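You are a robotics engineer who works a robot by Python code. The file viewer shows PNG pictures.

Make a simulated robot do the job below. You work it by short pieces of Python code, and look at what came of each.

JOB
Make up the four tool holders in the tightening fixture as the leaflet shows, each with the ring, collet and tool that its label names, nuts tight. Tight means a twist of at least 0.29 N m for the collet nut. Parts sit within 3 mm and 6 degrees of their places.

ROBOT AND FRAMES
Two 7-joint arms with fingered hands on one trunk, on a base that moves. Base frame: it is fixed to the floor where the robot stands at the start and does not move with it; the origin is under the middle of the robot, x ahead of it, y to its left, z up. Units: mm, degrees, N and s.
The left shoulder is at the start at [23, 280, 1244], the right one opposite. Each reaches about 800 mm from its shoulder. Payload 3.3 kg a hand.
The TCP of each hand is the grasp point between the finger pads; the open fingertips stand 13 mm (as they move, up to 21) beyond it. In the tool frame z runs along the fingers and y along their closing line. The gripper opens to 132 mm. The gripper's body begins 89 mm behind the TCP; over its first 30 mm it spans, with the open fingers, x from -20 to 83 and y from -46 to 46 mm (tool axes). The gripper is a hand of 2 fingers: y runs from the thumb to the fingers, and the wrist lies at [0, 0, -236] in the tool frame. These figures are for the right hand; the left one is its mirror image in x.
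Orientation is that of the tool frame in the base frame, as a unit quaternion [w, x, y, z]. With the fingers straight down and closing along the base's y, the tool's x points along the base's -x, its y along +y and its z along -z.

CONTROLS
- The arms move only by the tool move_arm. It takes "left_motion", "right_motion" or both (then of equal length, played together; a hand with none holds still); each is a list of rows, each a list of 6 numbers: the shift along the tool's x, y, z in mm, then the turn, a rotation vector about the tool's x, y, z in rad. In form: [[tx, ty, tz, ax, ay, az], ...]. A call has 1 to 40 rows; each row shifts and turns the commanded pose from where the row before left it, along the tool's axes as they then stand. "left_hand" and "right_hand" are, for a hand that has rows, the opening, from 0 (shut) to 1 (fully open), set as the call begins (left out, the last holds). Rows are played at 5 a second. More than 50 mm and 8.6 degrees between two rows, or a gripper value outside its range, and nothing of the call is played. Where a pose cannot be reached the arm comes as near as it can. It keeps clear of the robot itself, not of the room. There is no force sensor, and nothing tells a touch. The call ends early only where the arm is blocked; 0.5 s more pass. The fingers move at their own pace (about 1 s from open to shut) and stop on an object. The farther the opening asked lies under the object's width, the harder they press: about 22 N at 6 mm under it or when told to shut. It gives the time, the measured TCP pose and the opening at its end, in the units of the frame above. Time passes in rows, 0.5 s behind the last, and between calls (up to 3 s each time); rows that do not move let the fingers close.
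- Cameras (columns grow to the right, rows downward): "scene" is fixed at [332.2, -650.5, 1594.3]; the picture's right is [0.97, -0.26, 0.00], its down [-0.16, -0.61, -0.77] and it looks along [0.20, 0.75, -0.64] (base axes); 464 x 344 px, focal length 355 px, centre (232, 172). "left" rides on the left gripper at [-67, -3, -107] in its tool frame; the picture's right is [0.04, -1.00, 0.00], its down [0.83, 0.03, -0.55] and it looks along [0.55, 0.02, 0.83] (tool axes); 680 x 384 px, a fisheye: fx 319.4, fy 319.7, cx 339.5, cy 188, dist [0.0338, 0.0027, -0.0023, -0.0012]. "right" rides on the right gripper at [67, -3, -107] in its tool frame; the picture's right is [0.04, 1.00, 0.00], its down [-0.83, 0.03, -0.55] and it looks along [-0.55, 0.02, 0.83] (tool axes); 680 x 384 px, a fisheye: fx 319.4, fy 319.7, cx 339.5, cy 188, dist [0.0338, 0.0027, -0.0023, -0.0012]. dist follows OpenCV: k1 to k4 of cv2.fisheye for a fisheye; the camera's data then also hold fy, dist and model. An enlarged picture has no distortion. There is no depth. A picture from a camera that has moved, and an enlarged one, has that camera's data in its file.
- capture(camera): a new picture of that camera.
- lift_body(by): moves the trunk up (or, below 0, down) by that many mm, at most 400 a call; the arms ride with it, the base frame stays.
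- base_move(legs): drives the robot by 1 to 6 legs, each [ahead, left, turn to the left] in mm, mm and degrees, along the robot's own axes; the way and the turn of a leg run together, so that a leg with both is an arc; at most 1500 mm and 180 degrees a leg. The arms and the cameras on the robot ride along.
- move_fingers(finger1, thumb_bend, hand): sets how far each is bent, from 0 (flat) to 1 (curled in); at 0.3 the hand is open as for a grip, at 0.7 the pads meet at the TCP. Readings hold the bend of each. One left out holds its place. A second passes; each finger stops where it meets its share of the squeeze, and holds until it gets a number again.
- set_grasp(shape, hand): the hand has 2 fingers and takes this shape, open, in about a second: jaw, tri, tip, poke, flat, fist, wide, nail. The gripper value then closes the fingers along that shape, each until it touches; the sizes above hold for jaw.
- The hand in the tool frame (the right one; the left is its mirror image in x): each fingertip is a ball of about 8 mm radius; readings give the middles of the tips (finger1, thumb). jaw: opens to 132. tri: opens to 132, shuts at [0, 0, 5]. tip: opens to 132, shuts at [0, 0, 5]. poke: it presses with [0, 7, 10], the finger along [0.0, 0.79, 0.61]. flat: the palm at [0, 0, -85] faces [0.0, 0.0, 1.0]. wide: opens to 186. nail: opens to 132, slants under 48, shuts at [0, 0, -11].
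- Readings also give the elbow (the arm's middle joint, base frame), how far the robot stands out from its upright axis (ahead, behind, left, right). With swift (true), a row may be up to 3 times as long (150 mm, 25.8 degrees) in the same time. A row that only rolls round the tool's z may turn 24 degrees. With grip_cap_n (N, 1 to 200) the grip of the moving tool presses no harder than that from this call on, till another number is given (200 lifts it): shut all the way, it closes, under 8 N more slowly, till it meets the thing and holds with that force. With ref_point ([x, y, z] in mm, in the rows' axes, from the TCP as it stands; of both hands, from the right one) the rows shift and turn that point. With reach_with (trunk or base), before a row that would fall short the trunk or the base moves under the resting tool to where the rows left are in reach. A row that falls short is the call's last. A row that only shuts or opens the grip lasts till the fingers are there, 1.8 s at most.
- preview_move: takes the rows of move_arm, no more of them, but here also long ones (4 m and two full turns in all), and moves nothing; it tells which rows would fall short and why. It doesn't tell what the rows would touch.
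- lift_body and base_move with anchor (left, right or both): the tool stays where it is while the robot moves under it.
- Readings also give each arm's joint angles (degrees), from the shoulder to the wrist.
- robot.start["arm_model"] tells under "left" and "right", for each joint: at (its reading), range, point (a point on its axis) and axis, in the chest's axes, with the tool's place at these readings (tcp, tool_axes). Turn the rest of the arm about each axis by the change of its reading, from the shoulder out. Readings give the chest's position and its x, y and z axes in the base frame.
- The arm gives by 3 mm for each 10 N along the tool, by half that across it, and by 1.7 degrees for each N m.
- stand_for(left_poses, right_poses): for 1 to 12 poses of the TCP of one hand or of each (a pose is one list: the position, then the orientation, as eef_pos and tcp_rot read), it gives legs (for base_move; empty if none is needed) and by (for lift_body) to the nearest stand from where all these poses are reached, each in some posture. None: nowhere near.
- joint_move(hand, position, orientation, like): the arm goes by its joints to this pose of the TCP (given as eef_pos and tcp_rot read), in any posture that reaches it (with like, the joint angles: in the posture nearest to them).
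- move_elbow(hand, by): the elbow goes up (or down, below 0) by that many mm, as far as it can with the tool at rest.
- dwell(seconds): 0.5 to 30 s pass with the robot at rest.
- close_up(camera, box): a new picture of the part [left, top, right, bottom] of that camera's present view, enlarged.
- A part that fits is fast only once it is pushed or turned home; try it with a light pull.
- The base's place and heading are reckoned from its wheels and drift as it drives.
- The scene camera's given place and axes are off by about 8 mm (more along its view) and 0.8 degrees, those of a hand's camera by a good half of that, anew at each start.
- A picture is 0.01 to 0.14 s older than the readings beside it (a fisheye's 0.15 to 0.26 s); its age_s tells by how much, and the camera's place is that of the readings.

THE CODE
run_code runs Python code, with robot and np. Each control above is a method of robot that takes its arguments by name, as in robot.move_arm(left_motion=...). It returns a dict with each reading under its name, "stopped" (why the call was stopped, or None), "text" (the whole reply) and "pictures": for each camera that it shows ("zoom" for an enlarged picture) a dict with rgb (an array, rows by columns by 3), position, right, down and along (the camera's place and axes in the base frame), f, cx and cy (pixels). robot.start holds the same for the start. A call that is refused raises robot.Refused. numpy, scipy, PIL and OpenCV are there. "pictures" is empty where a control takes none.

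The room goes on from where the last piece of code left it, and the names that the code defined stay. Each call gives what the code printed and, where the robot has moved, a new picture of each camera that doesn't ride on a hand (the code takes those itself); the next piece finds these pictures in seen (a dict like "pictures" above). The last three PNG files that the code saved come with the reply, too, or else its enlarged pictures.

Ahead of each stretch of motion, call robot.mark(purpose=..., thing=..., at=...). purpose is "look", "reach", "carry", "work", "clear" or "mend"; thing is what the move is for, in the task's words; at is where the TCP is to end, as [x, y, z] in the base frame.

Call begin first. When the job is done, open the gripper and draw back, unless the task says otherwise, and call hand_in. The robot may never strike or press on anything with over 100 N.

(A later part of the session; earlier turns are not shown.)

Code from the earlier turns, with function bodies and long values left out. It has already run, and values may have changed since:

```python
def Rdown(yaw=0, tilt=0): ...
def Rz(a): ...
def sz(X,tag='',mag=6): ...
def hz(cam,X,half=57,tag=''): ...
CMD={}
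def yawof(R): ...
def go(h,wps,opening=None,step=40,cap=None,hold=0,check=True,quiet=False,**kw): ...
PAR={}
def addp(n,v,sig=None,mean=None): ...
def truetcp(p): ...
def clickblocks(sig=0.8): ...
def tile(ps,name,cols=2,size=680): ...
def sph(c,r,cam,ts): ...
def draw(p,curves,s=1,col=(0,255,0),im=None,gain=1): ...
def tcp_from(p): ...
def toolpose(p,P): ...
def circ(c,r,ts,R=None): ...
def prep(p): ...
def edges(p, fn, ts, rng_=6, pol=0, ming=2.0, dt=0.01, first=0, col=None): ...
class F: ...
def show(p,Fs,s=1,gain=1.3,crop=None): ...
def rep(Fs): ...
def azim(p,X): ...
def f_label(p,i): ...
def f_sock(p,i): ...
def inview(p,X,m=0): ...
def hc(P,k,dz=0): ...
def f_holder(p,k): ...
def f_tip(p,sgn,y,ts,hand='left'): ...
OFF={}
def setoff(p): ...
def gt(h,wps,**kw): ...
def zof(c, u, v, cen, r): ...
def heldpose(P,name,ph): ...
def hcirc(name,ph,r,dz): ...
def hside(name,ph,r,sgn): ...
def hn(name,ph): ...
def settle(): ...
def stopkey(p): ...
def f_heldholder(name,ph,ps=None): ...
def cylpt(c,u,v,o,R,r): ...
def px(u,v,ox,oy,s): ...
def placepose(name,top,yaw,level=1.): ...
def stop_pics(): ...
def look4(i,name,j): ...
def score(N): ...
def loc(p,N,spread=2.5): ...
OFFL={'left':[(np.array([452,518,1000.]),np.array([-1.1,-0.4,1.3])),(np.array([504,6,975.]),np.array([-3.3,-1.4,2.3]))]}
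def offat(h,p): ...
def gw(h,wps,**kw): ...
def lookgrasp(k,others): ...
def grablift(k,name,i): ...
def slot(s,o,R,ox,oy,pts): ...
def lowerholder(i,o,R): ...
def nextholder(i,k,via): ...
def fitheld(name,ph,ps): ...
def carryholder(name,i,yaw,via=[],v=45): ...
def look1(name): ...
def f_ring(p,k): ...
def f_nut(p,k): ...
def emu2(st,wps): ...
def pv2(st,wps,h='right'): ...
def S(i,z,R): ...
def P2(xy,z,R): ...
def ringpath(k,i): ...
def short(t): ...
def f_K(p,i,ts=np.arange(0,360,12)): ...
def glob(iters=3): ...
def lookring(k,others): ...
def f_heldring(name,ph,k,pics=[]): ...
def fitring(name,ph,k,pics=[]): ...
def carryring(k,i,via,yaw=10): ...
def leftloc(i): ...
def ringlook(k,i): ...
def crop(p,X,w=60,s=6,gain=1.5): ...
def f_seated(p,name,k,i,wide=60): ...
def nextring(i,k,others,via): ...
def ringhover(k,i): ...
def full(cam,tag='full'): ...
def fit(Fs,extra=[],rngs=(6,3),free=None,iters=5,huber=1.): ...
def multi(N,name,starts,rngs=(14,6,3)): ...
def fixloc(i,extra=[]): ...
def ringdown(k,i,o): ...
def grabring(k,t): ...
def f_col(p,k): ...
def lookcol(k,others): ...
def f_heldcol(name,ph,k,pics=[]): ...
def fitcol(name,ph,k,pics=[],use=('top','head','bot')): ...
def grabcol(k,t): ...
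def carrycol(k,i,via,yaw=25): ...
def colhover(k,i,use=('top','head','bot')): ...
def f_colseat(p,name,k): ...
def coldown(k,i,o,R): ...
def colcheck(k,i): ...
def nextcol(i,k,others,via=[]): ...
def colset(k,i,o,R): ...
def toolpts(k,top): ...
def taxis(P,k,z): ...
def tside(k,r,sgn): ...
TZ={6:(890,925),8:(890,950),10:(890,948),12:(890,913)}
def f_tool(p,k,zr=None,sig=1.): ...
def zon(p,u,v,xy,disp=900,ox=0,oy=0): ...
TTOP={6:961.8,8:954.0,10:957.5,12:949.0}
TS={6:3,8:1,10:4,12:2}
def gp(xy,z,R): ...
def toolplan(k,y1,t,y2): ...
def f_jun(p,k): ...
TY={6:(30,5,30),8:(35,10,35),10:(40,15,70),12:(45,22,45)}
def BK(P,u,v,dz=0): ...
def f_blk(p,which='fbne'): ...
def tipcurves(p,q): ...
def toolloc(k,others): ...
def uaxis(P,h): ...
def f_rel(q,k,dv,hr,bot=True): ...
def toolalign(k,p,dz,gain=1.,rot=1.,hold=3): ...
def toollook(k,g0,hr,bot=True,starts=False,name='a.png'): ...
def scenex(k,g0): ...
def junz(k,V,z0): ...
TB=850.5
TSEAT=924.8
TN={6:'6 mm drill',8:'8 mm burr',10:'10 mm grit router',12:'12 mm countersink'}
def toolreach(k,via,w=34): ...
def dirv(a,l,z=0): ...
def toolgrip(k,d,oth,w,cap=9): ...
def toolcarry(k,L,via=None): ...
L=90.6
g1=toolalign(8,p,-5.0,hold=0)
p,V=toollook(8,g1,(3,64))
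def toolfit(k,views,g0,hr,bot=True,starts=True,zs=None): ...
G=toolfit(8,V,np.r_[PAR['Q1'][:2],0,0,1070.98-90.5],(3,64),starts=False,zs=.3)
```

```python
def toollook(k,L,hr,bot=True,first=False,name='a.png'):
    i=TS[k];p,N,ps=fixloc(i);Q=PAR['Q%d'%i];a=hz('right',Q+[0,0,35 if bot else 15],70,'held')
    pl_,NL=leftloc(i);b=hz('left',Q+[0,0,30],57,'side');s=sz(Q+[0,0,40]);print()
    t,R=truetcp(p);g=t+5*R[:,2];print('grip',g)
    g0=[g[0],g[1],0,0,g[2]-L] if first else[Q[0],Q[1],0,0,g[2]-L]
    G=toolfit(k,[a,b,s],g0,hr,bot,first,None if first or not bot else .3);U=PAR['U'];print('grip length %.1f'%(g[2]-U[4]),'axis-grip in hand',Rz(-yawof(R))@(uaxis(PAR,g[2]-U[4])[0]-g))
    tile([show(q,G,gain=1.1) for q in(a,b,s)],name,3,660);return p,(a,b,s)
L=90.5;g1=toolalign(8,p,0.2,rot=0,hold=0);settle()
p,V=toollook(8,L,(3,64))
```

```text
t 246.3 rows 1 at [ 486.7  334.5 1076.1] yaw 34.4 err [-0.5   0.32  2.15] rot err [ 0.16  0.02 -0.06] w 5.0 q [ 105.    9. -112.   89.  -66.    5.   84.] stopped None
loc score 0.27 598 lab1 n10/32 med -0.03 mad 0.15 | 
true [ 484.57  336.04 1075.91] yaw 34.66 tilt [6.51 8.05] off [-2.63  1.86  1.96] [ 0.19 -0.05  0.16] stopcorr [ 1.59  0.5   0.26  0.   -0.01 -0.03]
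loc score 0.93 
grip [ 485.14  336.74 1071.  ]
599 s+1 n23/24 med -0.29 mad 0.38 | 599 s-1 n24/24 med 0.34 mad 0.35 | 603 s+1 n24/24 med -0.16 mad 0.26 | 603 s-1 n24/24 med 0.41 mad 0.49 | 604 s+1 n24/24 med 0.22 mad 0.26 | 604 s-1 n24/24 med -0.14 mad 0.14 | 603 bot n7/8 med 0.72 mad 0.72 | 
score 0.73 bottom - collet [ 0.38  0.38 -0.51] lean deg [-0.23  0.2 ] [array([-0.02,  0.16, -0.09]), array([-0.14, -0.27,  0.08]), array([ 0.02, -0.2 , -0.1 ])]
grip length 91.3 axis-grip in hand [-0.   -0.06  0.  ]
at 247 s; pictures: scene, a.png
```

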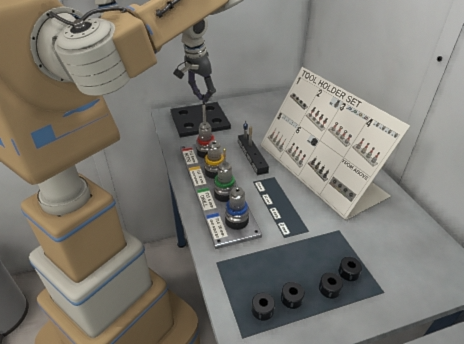

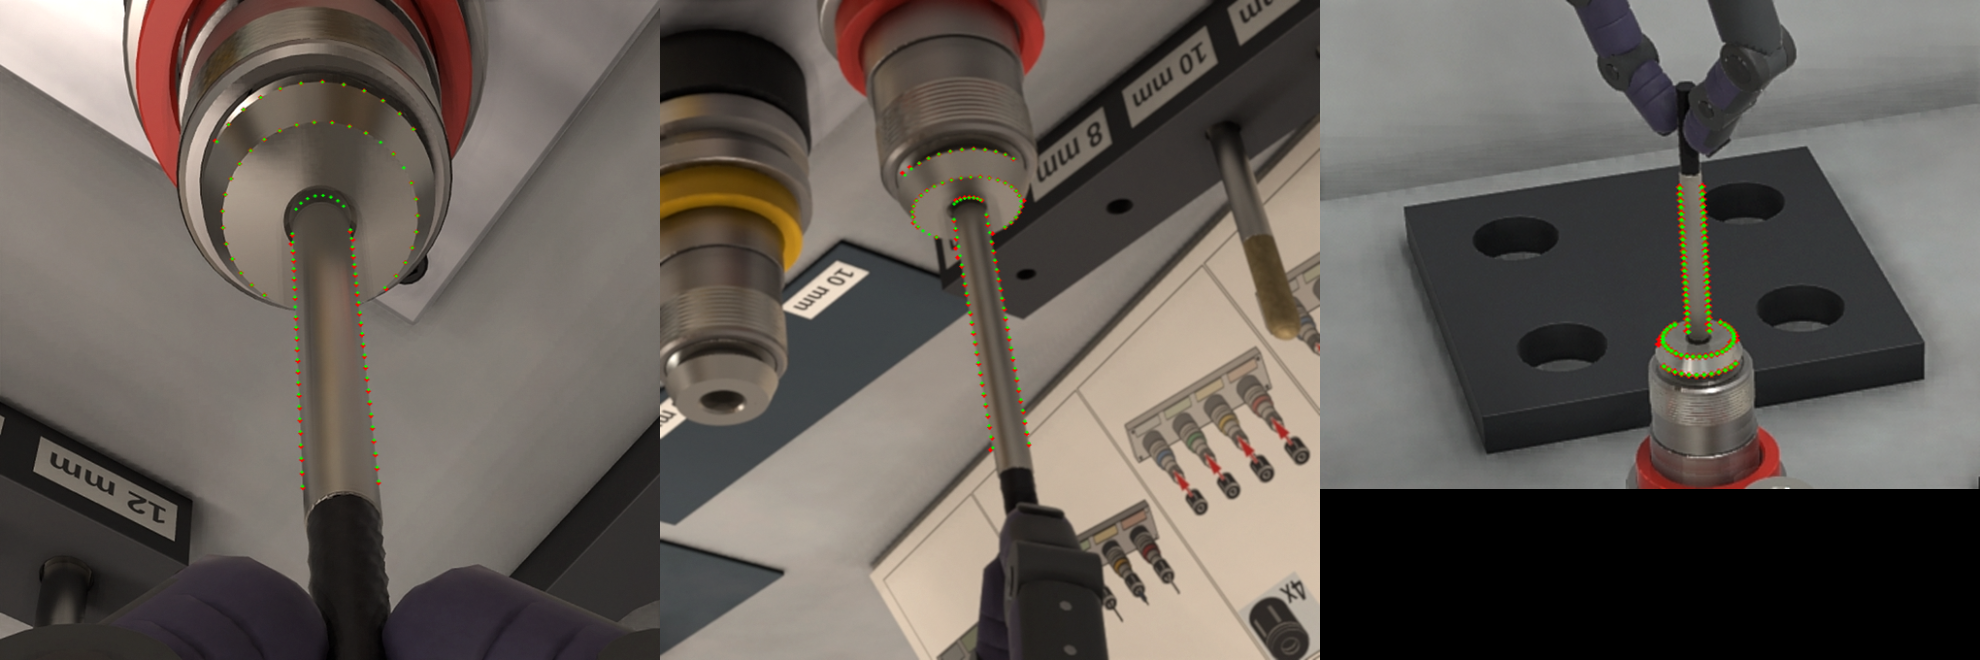

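```python
def toolenter(k,L,gain=.7):
    g=PAR['U'];Q=PAR['Q%d'%TS[k]];d=np.r_[(Q[:2]-g[:2])*gain,0];c0,Rc=CMD['right']
    go('right',[(c0+d+[0,0,-3],Rc,2),(c0+d+[0,0,-9],Rc,4)],hold=0);settle()
    J=PAR['Tj%d'%k][0]-TB;p,V=toollook(k,L,(13,J-5),bot=False);t,R=truetcp(p);z=(t+5*R[:,2])[2]-L
    js=junz(k,V,z+J) if k!=12 else None
    return p,V,z,js
p,V,z,js=toolenter(8,L)
```

```text
t 248.1 rows 5 at [ 487.3  335.3 1066.9] yaw 34.4 err [0.36 1.39 1.95] rot err [ 0.16  0.02 -0.06] w 5.0 q [ 103.    9. -113.   88.  -65.    4.   83.] stopped None
loc score 0.31 606 lab1 n11/32 med -0.01 mad 0.10 | 
true [ 485.74  334.77 1066.18] yaw 34.63 tilt [6.45 8.21] off [-1.19  0.86  1.22] [0.36 0.01 0.16] stopcorr [ 1.15  0.16  0.13  0.   -0.01 -0.02]
loc score 0.92 
grip [ 486.31  335.49 1061.26]
607 s+1 n23/24 med -0.35 mad 0.41 | 607 s-1 n22/24 med 0.34 mad 0.34 | 611 s+1 n24/24 med -0.11 mad 0.27 | 611 s-1 n24/24 med 0.36 mad 0.47 | 612 s+1 n24/24 med 0.16 mad 0.19 | 612 s-1 n24/24 med -0.14 mad 0.17 | 
score 0.74 bottom - collet [ 0.1  -0.28 -9.44] lean deg [0.68 0.11] [array([ 0.07, -0.2 , -0.17]), array([-0.14, -0.24,  0.09]), array([ 0.02, -0.2 , -0.1 ])]
grip length 90.5 axis-grip in hand [0.24 0.32 0.  ]
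junction z per view [np.float64(1041.43), np.float64(1041.21), np.float64(1041.46)] expected 1040.68
at 249 s; pictures: scene, a.png
```

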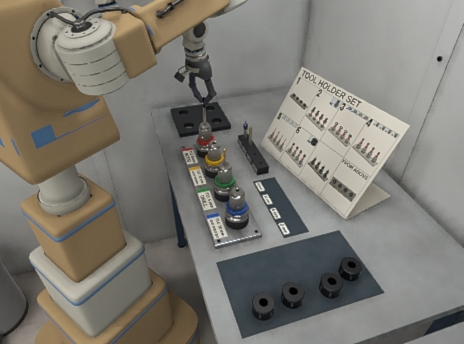

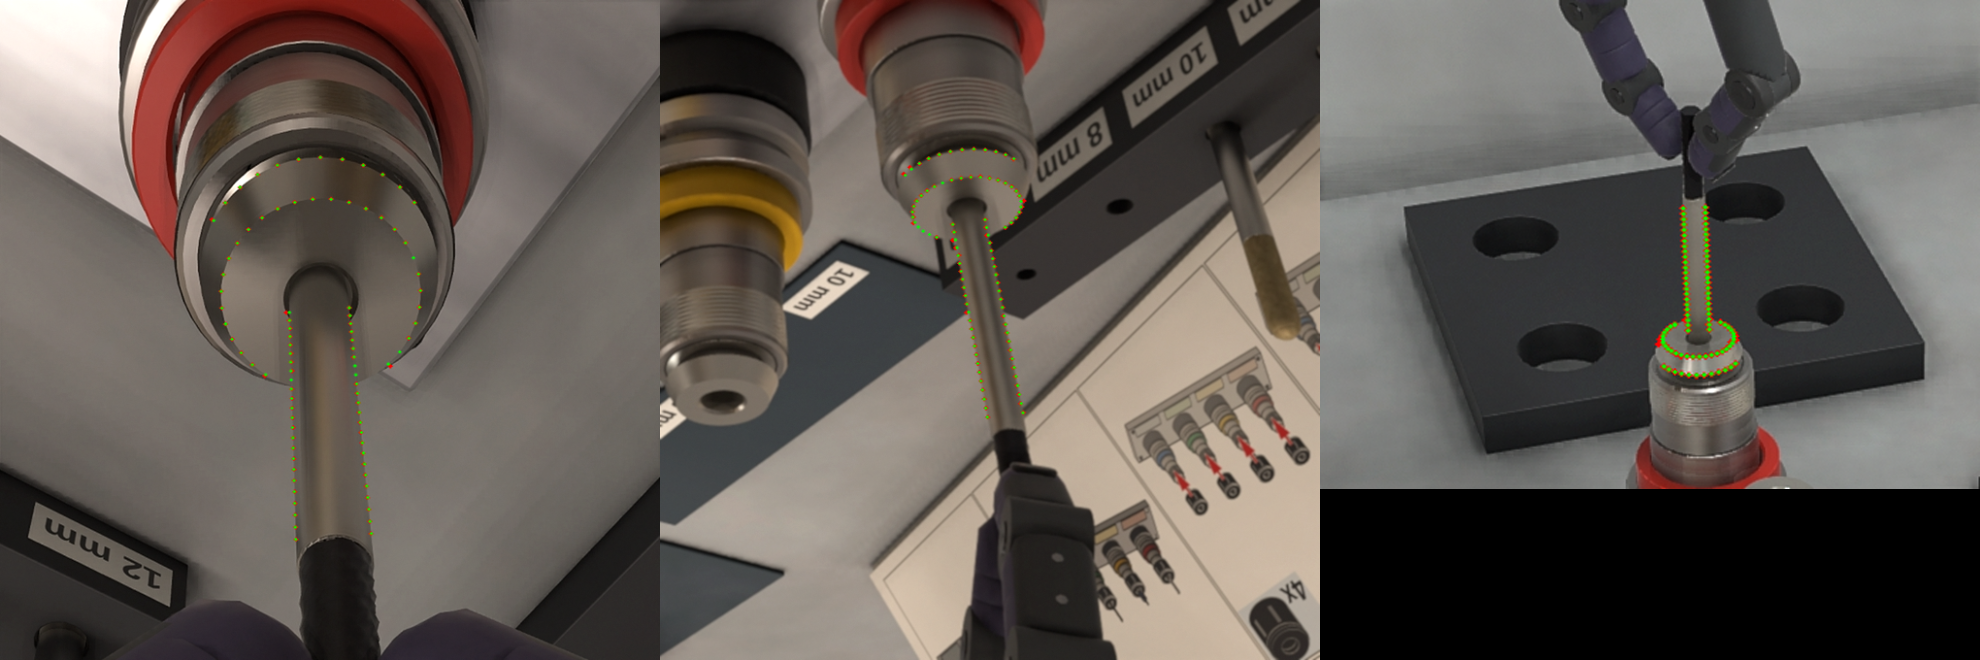

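```python
def toolset(k,L,zb_,w=34):
    g=PAR['U'];Q=PAR['Q%d'%TS[k]];d=np.r_[(Q[:2]-uaxis(PAR,L)[0][:2])*.8,0];c0,Rc=CMD['right'];dz=TSEAT+1.0-zb_;print(d,dz)
    go('right',[(c0+d+[0,0,dz+8],Rc,9),(c0+d+[0,0,dz],Rc,4)],hold=0)
    robot.mark(purpose='clear',thing=TN[k],at=[float(Q[0]),float(Q[1]),1050.])
    go('right',[],opening=w/132,hold=2);settle()
    i=TS[k];p,N,ps=fixloc(i);a=hz('right',Q+[0,0,15],70,'held');pl_,NL=leftloc(i);b=hz('left',Q+[0,0,30],57,'side');s=sz(Q+[0,0,40]);print()
    J=PAR['Tj%d'%k][0]-TB;G=toolfit(k,[a,b,s],[Q[0],Q[1],0,0,TSEAT],(58,J-2),False,False);junz(k,(a,b,s),TSEAT+J)
    tile([show(q,G,gain=1.1) for q in(a,b,s)],'a.png',3,660);OFFL['right'].append((p['cmd'][0].copy(),OFF['right'][0].copy()));return p,(a,b,s)
p,V=toolset(8,L,971.4)
```

```text
[-0.94  0.09  0.  ] -45.60000000000002
t 250.6 rows 8 at [ 485.4  333.7 1021.9] yaw 34.6 err [-0.6  -0.3   2.55] rot err [0.23 0.15 0.1 ] w 5.0 q [  98.    8. -115.   86.  -62.   -0.   82.] stopped None
t 252.0 rows 2 at [ 485.4  333.7 1022. ] yaw 34.6 err [-0.6  -0.3   2.65] rot err [0.23 0.15 0.1 ] w 33.4 q [  98.    8. -115.   86.  -62.   -0.   82.] stopped None
loc score 0.43 614 lab1 n14/32 med 0.04 mad 0.08 | 
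true [ 484.07  333.99 1021.42] yaw 34.58 tilt [6.52 8.21] off [-1.93 -0.01  2.07] [ 0.36 -0.05  0.1 ] stopcorr [ 0.22 -0.27 -1.11  0.   -0.   -0.03]
loc score 0.93 
615 s+1 n22/24 med -0.60 mad 0.84 | 615 s-1 n22/24 med 0.75 mad 0.86 | 619 s+1 n23/24 med -0.03 mad 0.61 | 619 s-1 n21/24 med -0.25 mad 0.63 | 620 s+1 n24/24 med 0.11 mad 0.38 | 620 s-1 n24/24 med 0.04 mad 0.14 | 
score 0.51 bottom - collet [  0.99  -0.11 -55.4 ] lean deg [-0.81 -0.16] [array([ 0.02, -0.41,  0.05]), array([-0.16, -0.25,  0.13]), array([ 0.09, -0.21, -0.11])]
junction z per view [np.float64(994.79), np.float64(994.74), np.float64(994.89)] expected 994.72
at 253 s; pictures: scene, a.png
```

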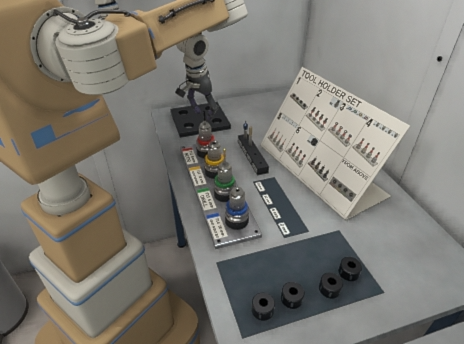

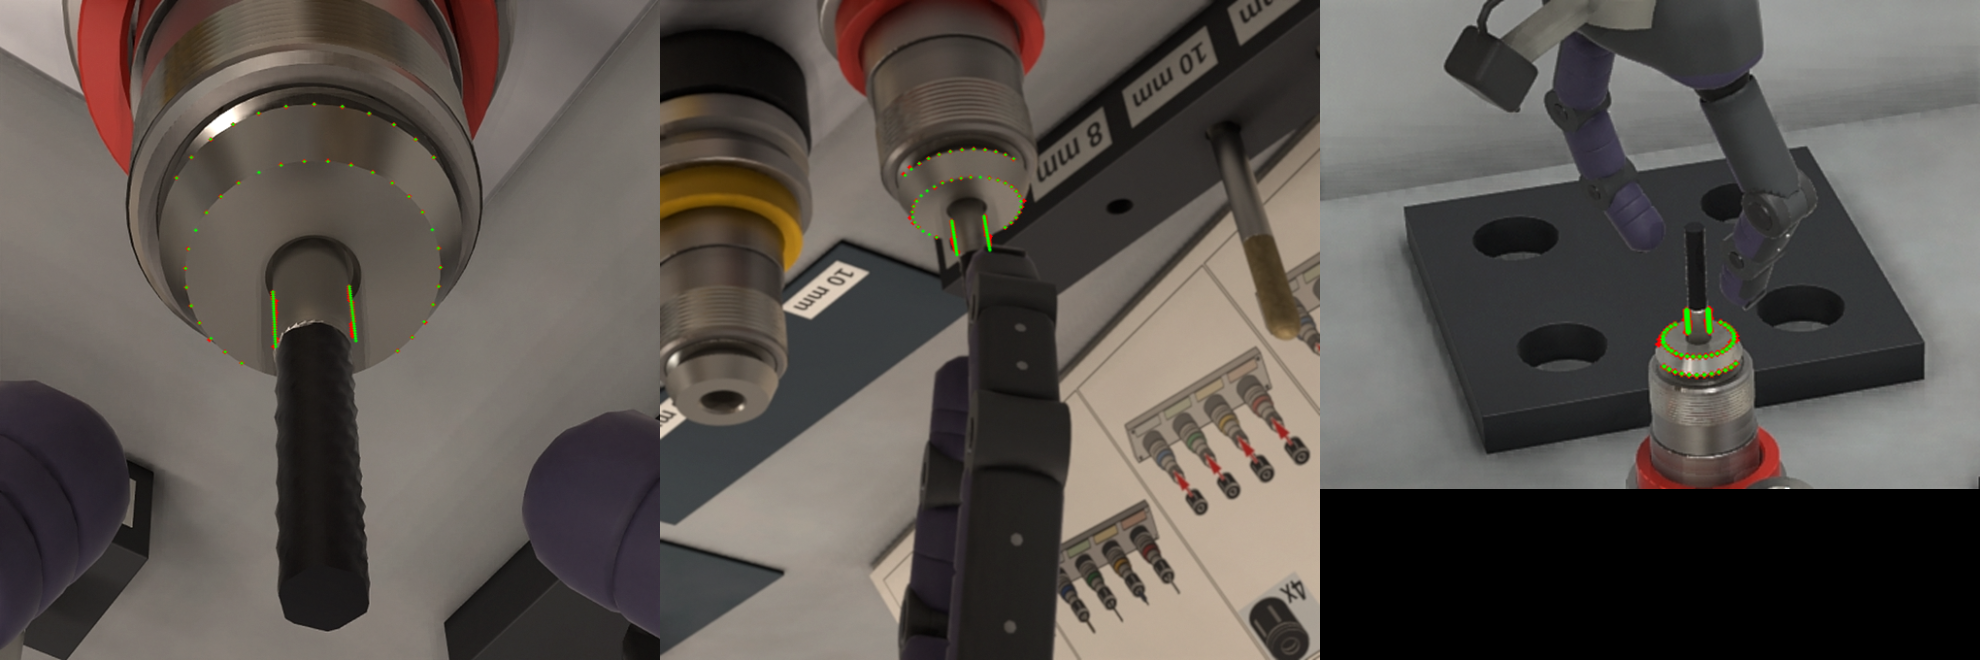

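```python
t0,_=truetcp(p);Rc=CMD['right'][1];TZ[10]=(890,922)
toolreach(10,[(t0+dirv(35,28,8),Rc,22),gp(PAR['T10'][:2]+[-32,6],1005,Rdown(*TY[10][:2]))],w=36)
p,N,ps,d=toolloc(10,[(635,365,890)]);OFFL['right'].append((p['cmd'][0].copy(),OFF['right'][0].copy()))
tile([show(q,N) for q in ps],'a.png',2,700)
```

```text
t 255.6 rows 11 at [638.6 317.6 948.3] yaw 40.1 err [ 1.11 -0.36  2.85] rot err [-0.    0.08  0.09] w 34.8 q [  87.    8. -128.   51.  -46.    9.   50.] stopped None
loc score 0.27 622 t10+1 n15/16 med -0.11 mad 0.20 | 622 t10-1 n16/16 med 0.24 mad 0.24 | 622 back n12/30 med -0.19 mad 0.35 | 622 front n8/30 med 0.48 mad 1.50 | 622 j10 n8/8 med 0.16 mad 0.69 | 623 front n11/30 med 0.48 mad 0.83 | 623 end n10/10 med -0.14 mad 0.14 | 623 t12+1 n5/16 med 0.32 mad 0.33 | 623 t12-1 n4/16 med 0.24 mad 0.27 | 
true [636.62 317.97 948.4 ] yaw 40.11 tilt [11.23  9.48] off [-0.87  0.01  2.95] [-0.08  0.12  0.12] stopcorr [ 1.76 -0.11 -0.13 -0.05  0.03 -0.12]
grip point [637.39 319.03 943.57] d [-0.62  0.64  0.  ] in hand [-0.06  0.89  0.  ]
at 256 s; pictures: scene, a.png
```

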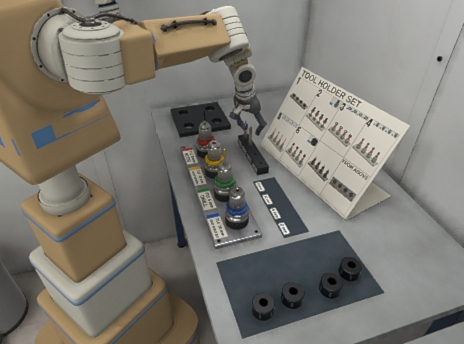

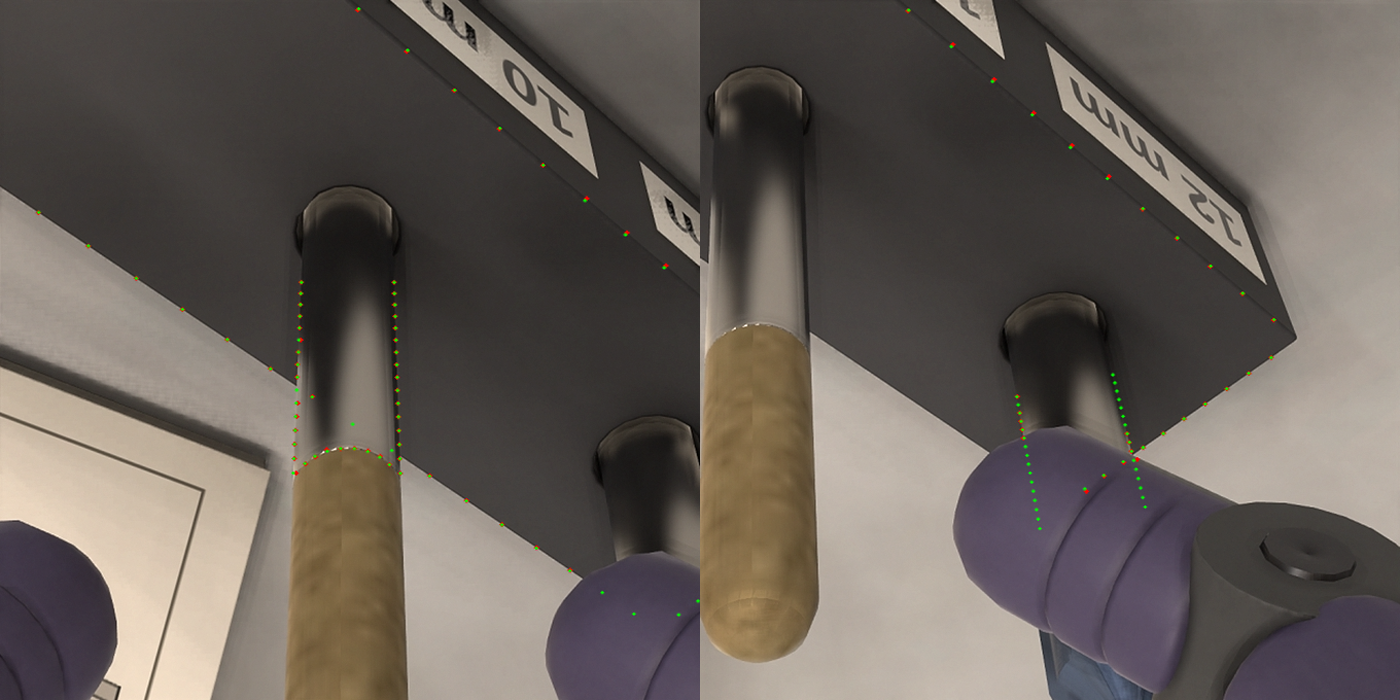

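```python
def toolclose(k,oth,cap=9):
    go('right',[],opening=0,cap=cap,hold=4);settle()
    p,N,ps,d=toolloc(k,oth);t,R=truetcp(p);L=(t+5*R[:,2])[2]-TB;print('tips',p['tips'],'L',L)
    pl_,NL=leftloc(3);X=np.r_[PAR['T%d'%k][:2],935];bl=hz('left',X,57,'side');s_=sz(X)
    tile([show(ps[0],N)]+[draw(q,[taxis(PAR,k,np.linspace(880,TTOP[k],10))],gain=1.3) for q in(bl,s_)],'a.png',3,660)
    return p,d,L
p,d,L=toolclose(10,[(635,365,890)])
```

```text
t 258.3 rows 4 at [638.4 317.5 947.9] yaw 40.1 err [ 0.91 -0.46  2.45] rot err [-0.    0.08  0.09] w 6.1 q [  87.    8. -128.   51.  -46.    9.   50.] stopped None
loc score 0.26 625 t10+1 n14/16 med -0.04 mad 1.20 | 625 t10-1 n16/16 med 1.02 mad 1.02 | 625 back n15/30 med -0.31 mad 0.31 | 625 front n8/30 med -0.12 mad 0.13 | 625 j10 n8/8 med -1.18 mad 1.18 | 626 front n11/30 med -0.11 mad 0.22 | 626 end n9/10 med -0.34 mad 0.53 | 626 t12+1 n9/16 med -0.38 mad 0.38 | 626 t12-1 n7/16 med 0.42 mad 0.42 | 
true [636.84 318.95 946.77] yaw 40.13 tilt [11.46  9.6 ] off [-0.64  0.99  1.32] [ 0.05 -0.12  0.12] stopcorr [ 2.01  0.96 -1.55  0.08 -0.21 -0.12]
grip point [637.63 320.02 941.94] d [-0.86 -0.35  0.  ] in hand [-0.89  0.29  0.  ]
tips [[ -0.4  11.2   5. ]
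 [  0.  -10.2   4.1]] L 91.44529327286864
loc score 0.91
at 259 s; pictures: scene, a.png
```

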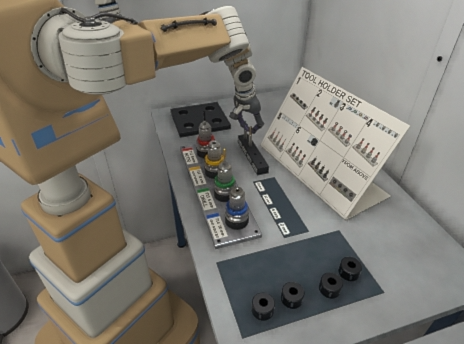

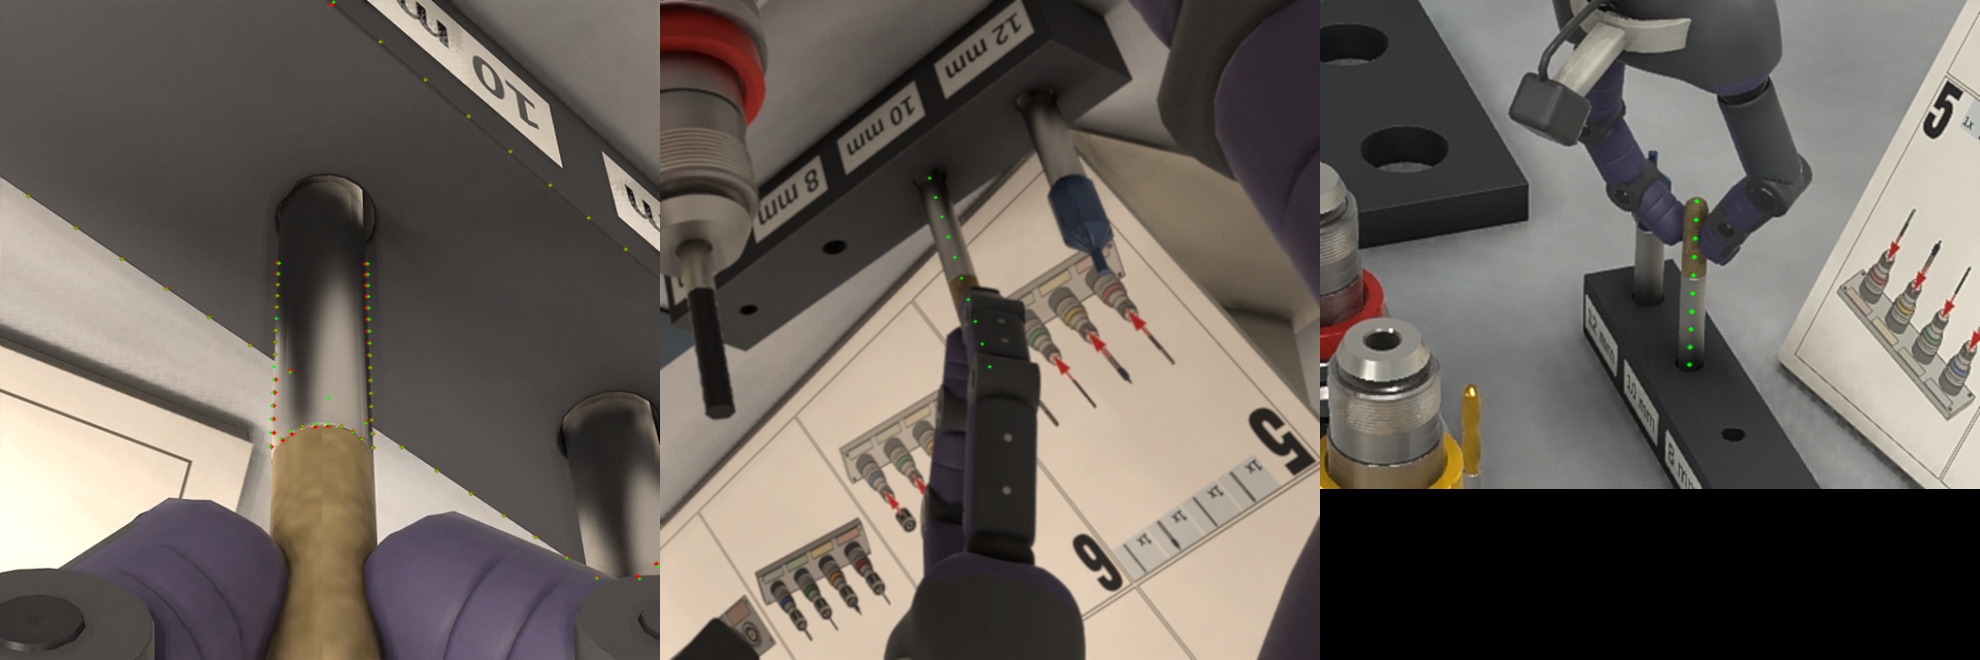

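```python
L=92.8;toolcarry(10,L,via=[gp([605,190],992+L,Rdown(52,15)),gp([552,52],998+L,Rdown(66,15))])
p,V=toollook(10,L,(3,68),first=True)
```

```text
t 263.5 rows 18 at [ 507.4    5.3 1082.8] yaw 69.7 err [-0.35  1.03  2.23] rot err [-0.07  0.37 -0.17] w 5.8 q [ 124.   88. -122.  142.  -77.   -3.   22.] stopped None
loc score 0.75 633 lab2 n28/32 med 0.04 mad 0.04 | 634 lab3 n32/32 med -0.06 mad 0.10 | 635 lab4 n16/32 med -0.08 mad 0.09 | 
true [ 506.85    5.48 1083.19] yaw 69.73 tilt [ 4.73 13.98] off [-0.9   1.21  2.62] [ 0.06  0.39 -0.16] stopcorr [ 1.3   0.31  0.05  0.01 -0.01 -0.08]
loc score 0.94 
grip [ 507.27    6.7  1078.36]
636 s+1 n24/24 med -0.04 mad 0.08 | 636 s-1 n23/24 med 0.14 mad 0.20 | 640 s+1 n24/24 med 0.10 mad 0.15 | 640 s-1 n24/24 med -0.14 mad 0.56 | 641 s+1 n24/24 med -0.17 mad 0.17 | 641 s-1 n24/24 med 0.17 mad 0.31 | 636 bot n8/8 med -0.05 mad 0.05 | 640 bot n8/8 med 0.15 mad 0.24 | 
score 0.75 bottom - collet [-0.09  0.86  5.91] lean deg [-0.33  0.01] [array([-0.08, -0.05,  0.1 ]), array([-0.46,  0.03, -0.2 ]), array([-0.21,  0.04, -0.01])]
grip length 92.2 axis-grip in hand [-0.27  0.77  0.  ]
at 264 s; pictures: scene, a.png
```

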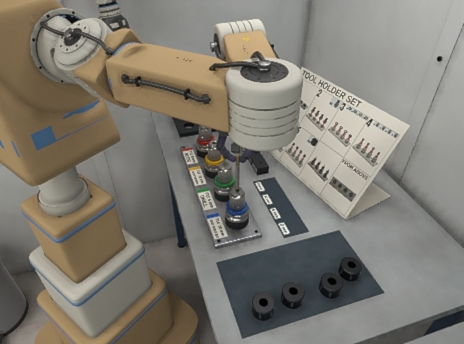

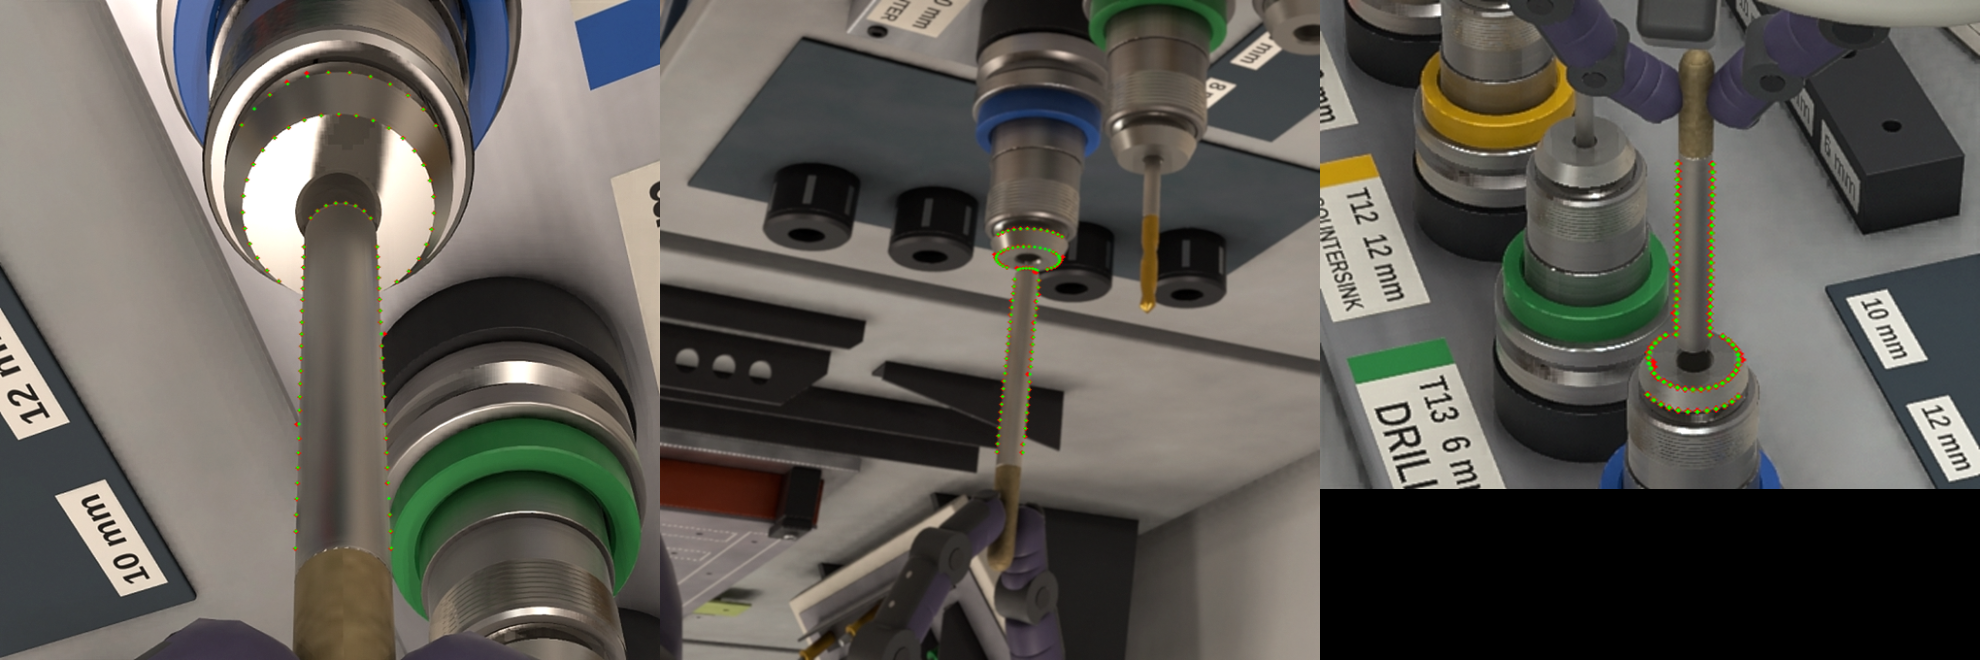

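```python
L=92.2;g1=toolalign(10,p,-4.2,rot=0,hold=0);settle()
p,V=toollook(10,L,(3,68))
```

```text
t 264.7 rows 1 at [ 509.1    5.4 1077.8] yaw 69.7 err [1.26 1.99 1.43] rot err [-0.07  0.37 -0.17] w 5.8 q [ 123.   88. -122.  142.  -76.   -4.   21.] stopped None
loc score 0.74 643 lab2 n27/32 med 0.08 mad 0.08 | 644 lab3 n32/32 med 0.02 mad 0.07 | 645 lab4 n15/32 med 0.02 mad 0.05 | 
true [ 507.04    5.18 1078.89] yaw 69.79 tilt [ 4.8  13.96] off [-0.8   1.77  2.53] [ 0.04  0.31 -0.13] stopcorr [ 1.68  0.11 -0.86  0.01 -0.01 -0.12]
loc score 0.94 
grip [ 507.46    6.4  1074.06]
646 s+1 n24/24 med -0.05 mad 0.20 | 646 s-1 n21/24 med 0.13 mad 0.13 | 650 s+1 n24/24 med 0.15 mad 0.16 | 650 s-1 n24/24 med -0.21 mad 0.50 | 651 s+1 n24/24 med -0.20 mad 0.20 | 651 s-1 n23/24 med 0.28 mad 0.32 | 646 bot n8/8 med 0.00 mad 0.13 | 650 bot n8/8 med -0.17 mad 0.23 | 
score 0.75 bottom - collet [0.24 0.41 1.69] lean deg [-0.4   0.12] [array([-0.1 , -0.06,  0.13]), array([-0.32,  0.08, -0.17]), array([-0.17,  0.04, -0.01])]
grip length 92.1 axis-grip in hand [-0.23  0.77  0.  ]
at 265 s; pictures: scene, a.png
```

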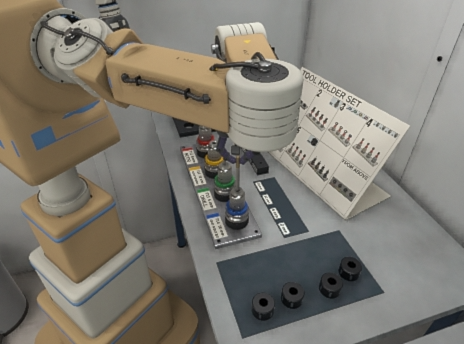

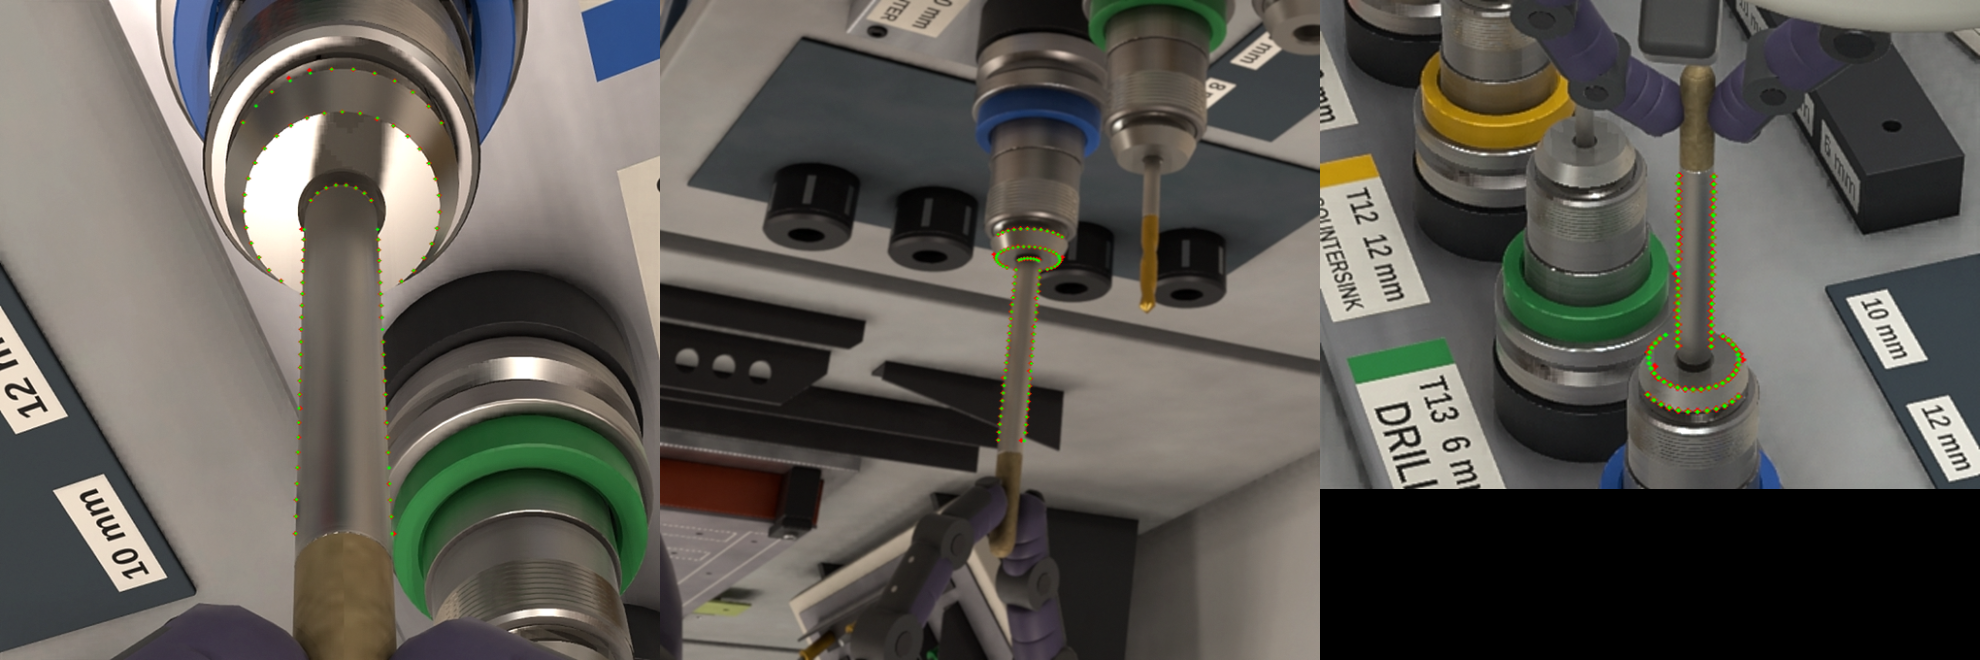

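```python
p,V,z,js=toolenter(10,L);J=PAR['Tj10'][0]-TB;zb_=np.median(js)-J;print(z,zb_)
if abs(zb_-z)<1.3 and zb_<976:p,V=toolset(10,L,zb_,w=36)
```

```text
t 266.4 rows 5 at [ 506.3    4.1 1069.3] yaw 69.7 err [-1.37  0.98  1.93] rot err [-0.07  0.37 -0.17] w 5.8 q [ 121.   88. -123.  141.  -74.   -6.   20.] stopped None
loc score 0.72 653 lab2 n26/32 med 0.05 mad 0.05 | 654 lab3 n32/32 med -0.09 mad 0.10 | 655 lab4 n16/32 med -0.02 mad 0.07 | 
true [ 505.59    4.95 1069.36] yaw 69.74 tilt [ 4.78 13.95] off [-2.08  1.83  1.99] [ 0.03  0.34 -0.17] stopcorr [ 0.32  0.54 -0.24 -0.04 -0.01 -0.14]
loc score 0.94 
grip [ 506.01    6.17 1064.53]
656 s+1 n24/24 med -0.07 mad 0.13 | 656 s-1 n24/24 med 0.12 mad 0.21 | 660 s+1 n24/24 med -0.04 mad 0.12 | 660 s-1 n24/24 med -0.21 mad 0.49 | 661 s+1 n24/24 med -0.12 mad 0.12 | 661 s-1 n23/24 med 0.04 mad 0.40 | 
score 0.77 bottom - collet [-0.17  0.19 -7.91] lean deg [-0.96  0.14] [array([-0.21,  0.  ,  0.03]), array([-0.37,  0.05, -0.17]), array([-0.16,  0.04, -0.  ])]
grip length 92.2 axis-grip in hand [-0.14  0.65  0.  ]
junction z per view [np.float64(1046.02), np.float64(1046.01), np.float64(1046.49)] expected 1046.09
972.3256246612752 972.2541826983119
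[ 1.37 -0.34  0.  ] -46.45418269831191
t 268.8 rows 8 at [ 507.4    4.9 1023.2] yaw 69.7 err [-1.65  2.11  2.29] rot err [-0.07  0.37 -0.17] w 5.8 q [ 112.   87. -129.  136.  -62.  -15.   12.] stopped None
t 270.2 rows 2 at [ 507.4    4.9 1023.6] yaw 69.7 err [-1.65  2.11  2.69] rot err [-0.07  0.37 -0.17] w 36.0 q [ 112.   87. -129.  136.  -62.  -15.   12.] stopped None
loc score 0.59 663 lab2 n11/32 med 0.07 mad 0.13 | 664 lab3 n32/32 med 0.01 mad 0.05 | 665 lab4 n18/32 med -0.01 mad 0.05 | 
true [ 506.95    4.49 1023.13] yaw 69.77 tilt [ 4.85 14.01] off [-2.1   1.71  2.22] [ 0.09  0.26 -0.16] stopcorr [ 0.21  0.79  0.58  0.02  0.01 -0.11]
loc score 0.94 
666 s+1 n24/24 med -0.17 mad 0.31 | 666 s-1 n22/24 med 0.26 mad 0.28 | 670 s+1 n24/24 med 0.14 mad 0.14 | 670 s-1 n24/24 med -0.10 mad 0.17 | 671 s+1 n24/24 med -0.01 mad 0.34 | 671 s-1 n21/24 med 0.07 mad 0.16 | 
score 0.66 bottom - collet [  0.42  -1.37 -55.43] lean deg [-0.16  1.31] [array([-0.21, -0.1 ,  0.15]), array([-0.38,  0.04, -0.16]), array([-0.13,  0.03, -0.  ])]
junction z per view [np.float64(997.7), np.float64(998.44), np.float64(998.18)] expected 998.57
at 271 s; pictures: scene, a.png
```

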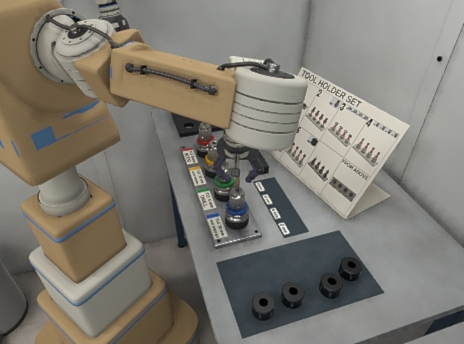

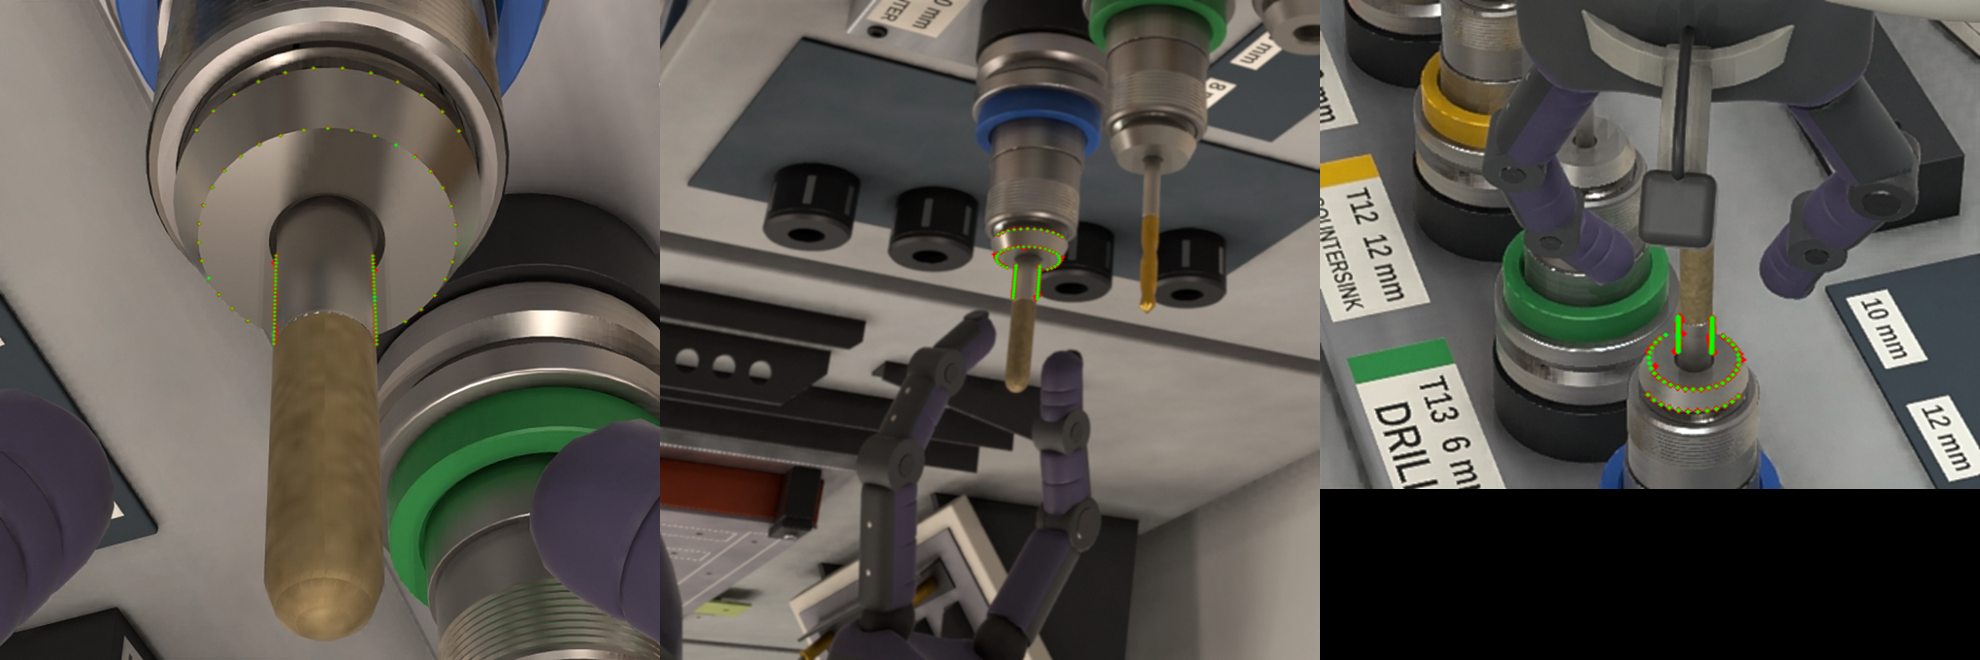

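```python
t0,_=truetcp(p);Rc=CMD['right'][1]
toolreach(12,[(t0+dirv(68,16,28),Rc,26),gp([548,72],1068,Rdown(66,16)),gp([600,235],1052,Rdown(53,20)),gp(PAR['T12'][:2]+[-8,-26],1000,Rdown(*TY[12][:2]))],w=42)
p,N,ps,d=toolloc(12,[(638,300,880)]);OFFL['right'].append((p['cmd'][0].copy(),OFF['right'][0].copy()))
pl_,NL=leftloc(3);X=np.r_[PAR['T12'][:2],935];bl=hz('left',X,57,'side');s_=sz(X)
tile([show(q,N) for q in ps]+[draw(q,tipcurves(p,q)+[taxis(PAR,12,np.linspace(880,949,10))],gain=1.3) for q in(bl,s_)],'a.png',2,800)
```

```text
t 275.7 rows 20 at [633.  367.5 929.3] yaw 44.6 err [-0.64 -0.25  1.19] rot err [ 0.28  0.06 -0.29] w 41.7 q [  78.    4. -117.   40.  -44.   -1.   38.] stopped None
loc score 0.22 673 t12+1 n13/16 med -0.06 mad 0.32 | 673 t12-1 n15/16 med 0.10 mad 0.14 | 673 back n7/30 med -0.35 mad 0.35 | 673 front n4/30 med -0.97 mad 0.97 | 673 end n9/10 med -0.30 mad 0.30 | 674 front n3/30 med 0.93 mad 0.93 | 
true [630.89 368.28 930.01] yaw 44.91 tilt [15.25 15.33] off [-2.75  0.53  1.89] [ 0.18 -0.07 -0.05] stopcorr [ 0.55 -0.33  0.8  -0.06 -0.08 -0.09]
grip point [631.99 369.83 925.37] d [ 1.51 -0.23  0.  ] in hand [ 0.91 -1.23  0.  ]
loc score 0.93
at 276 s; pictures: scene, a.png
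```

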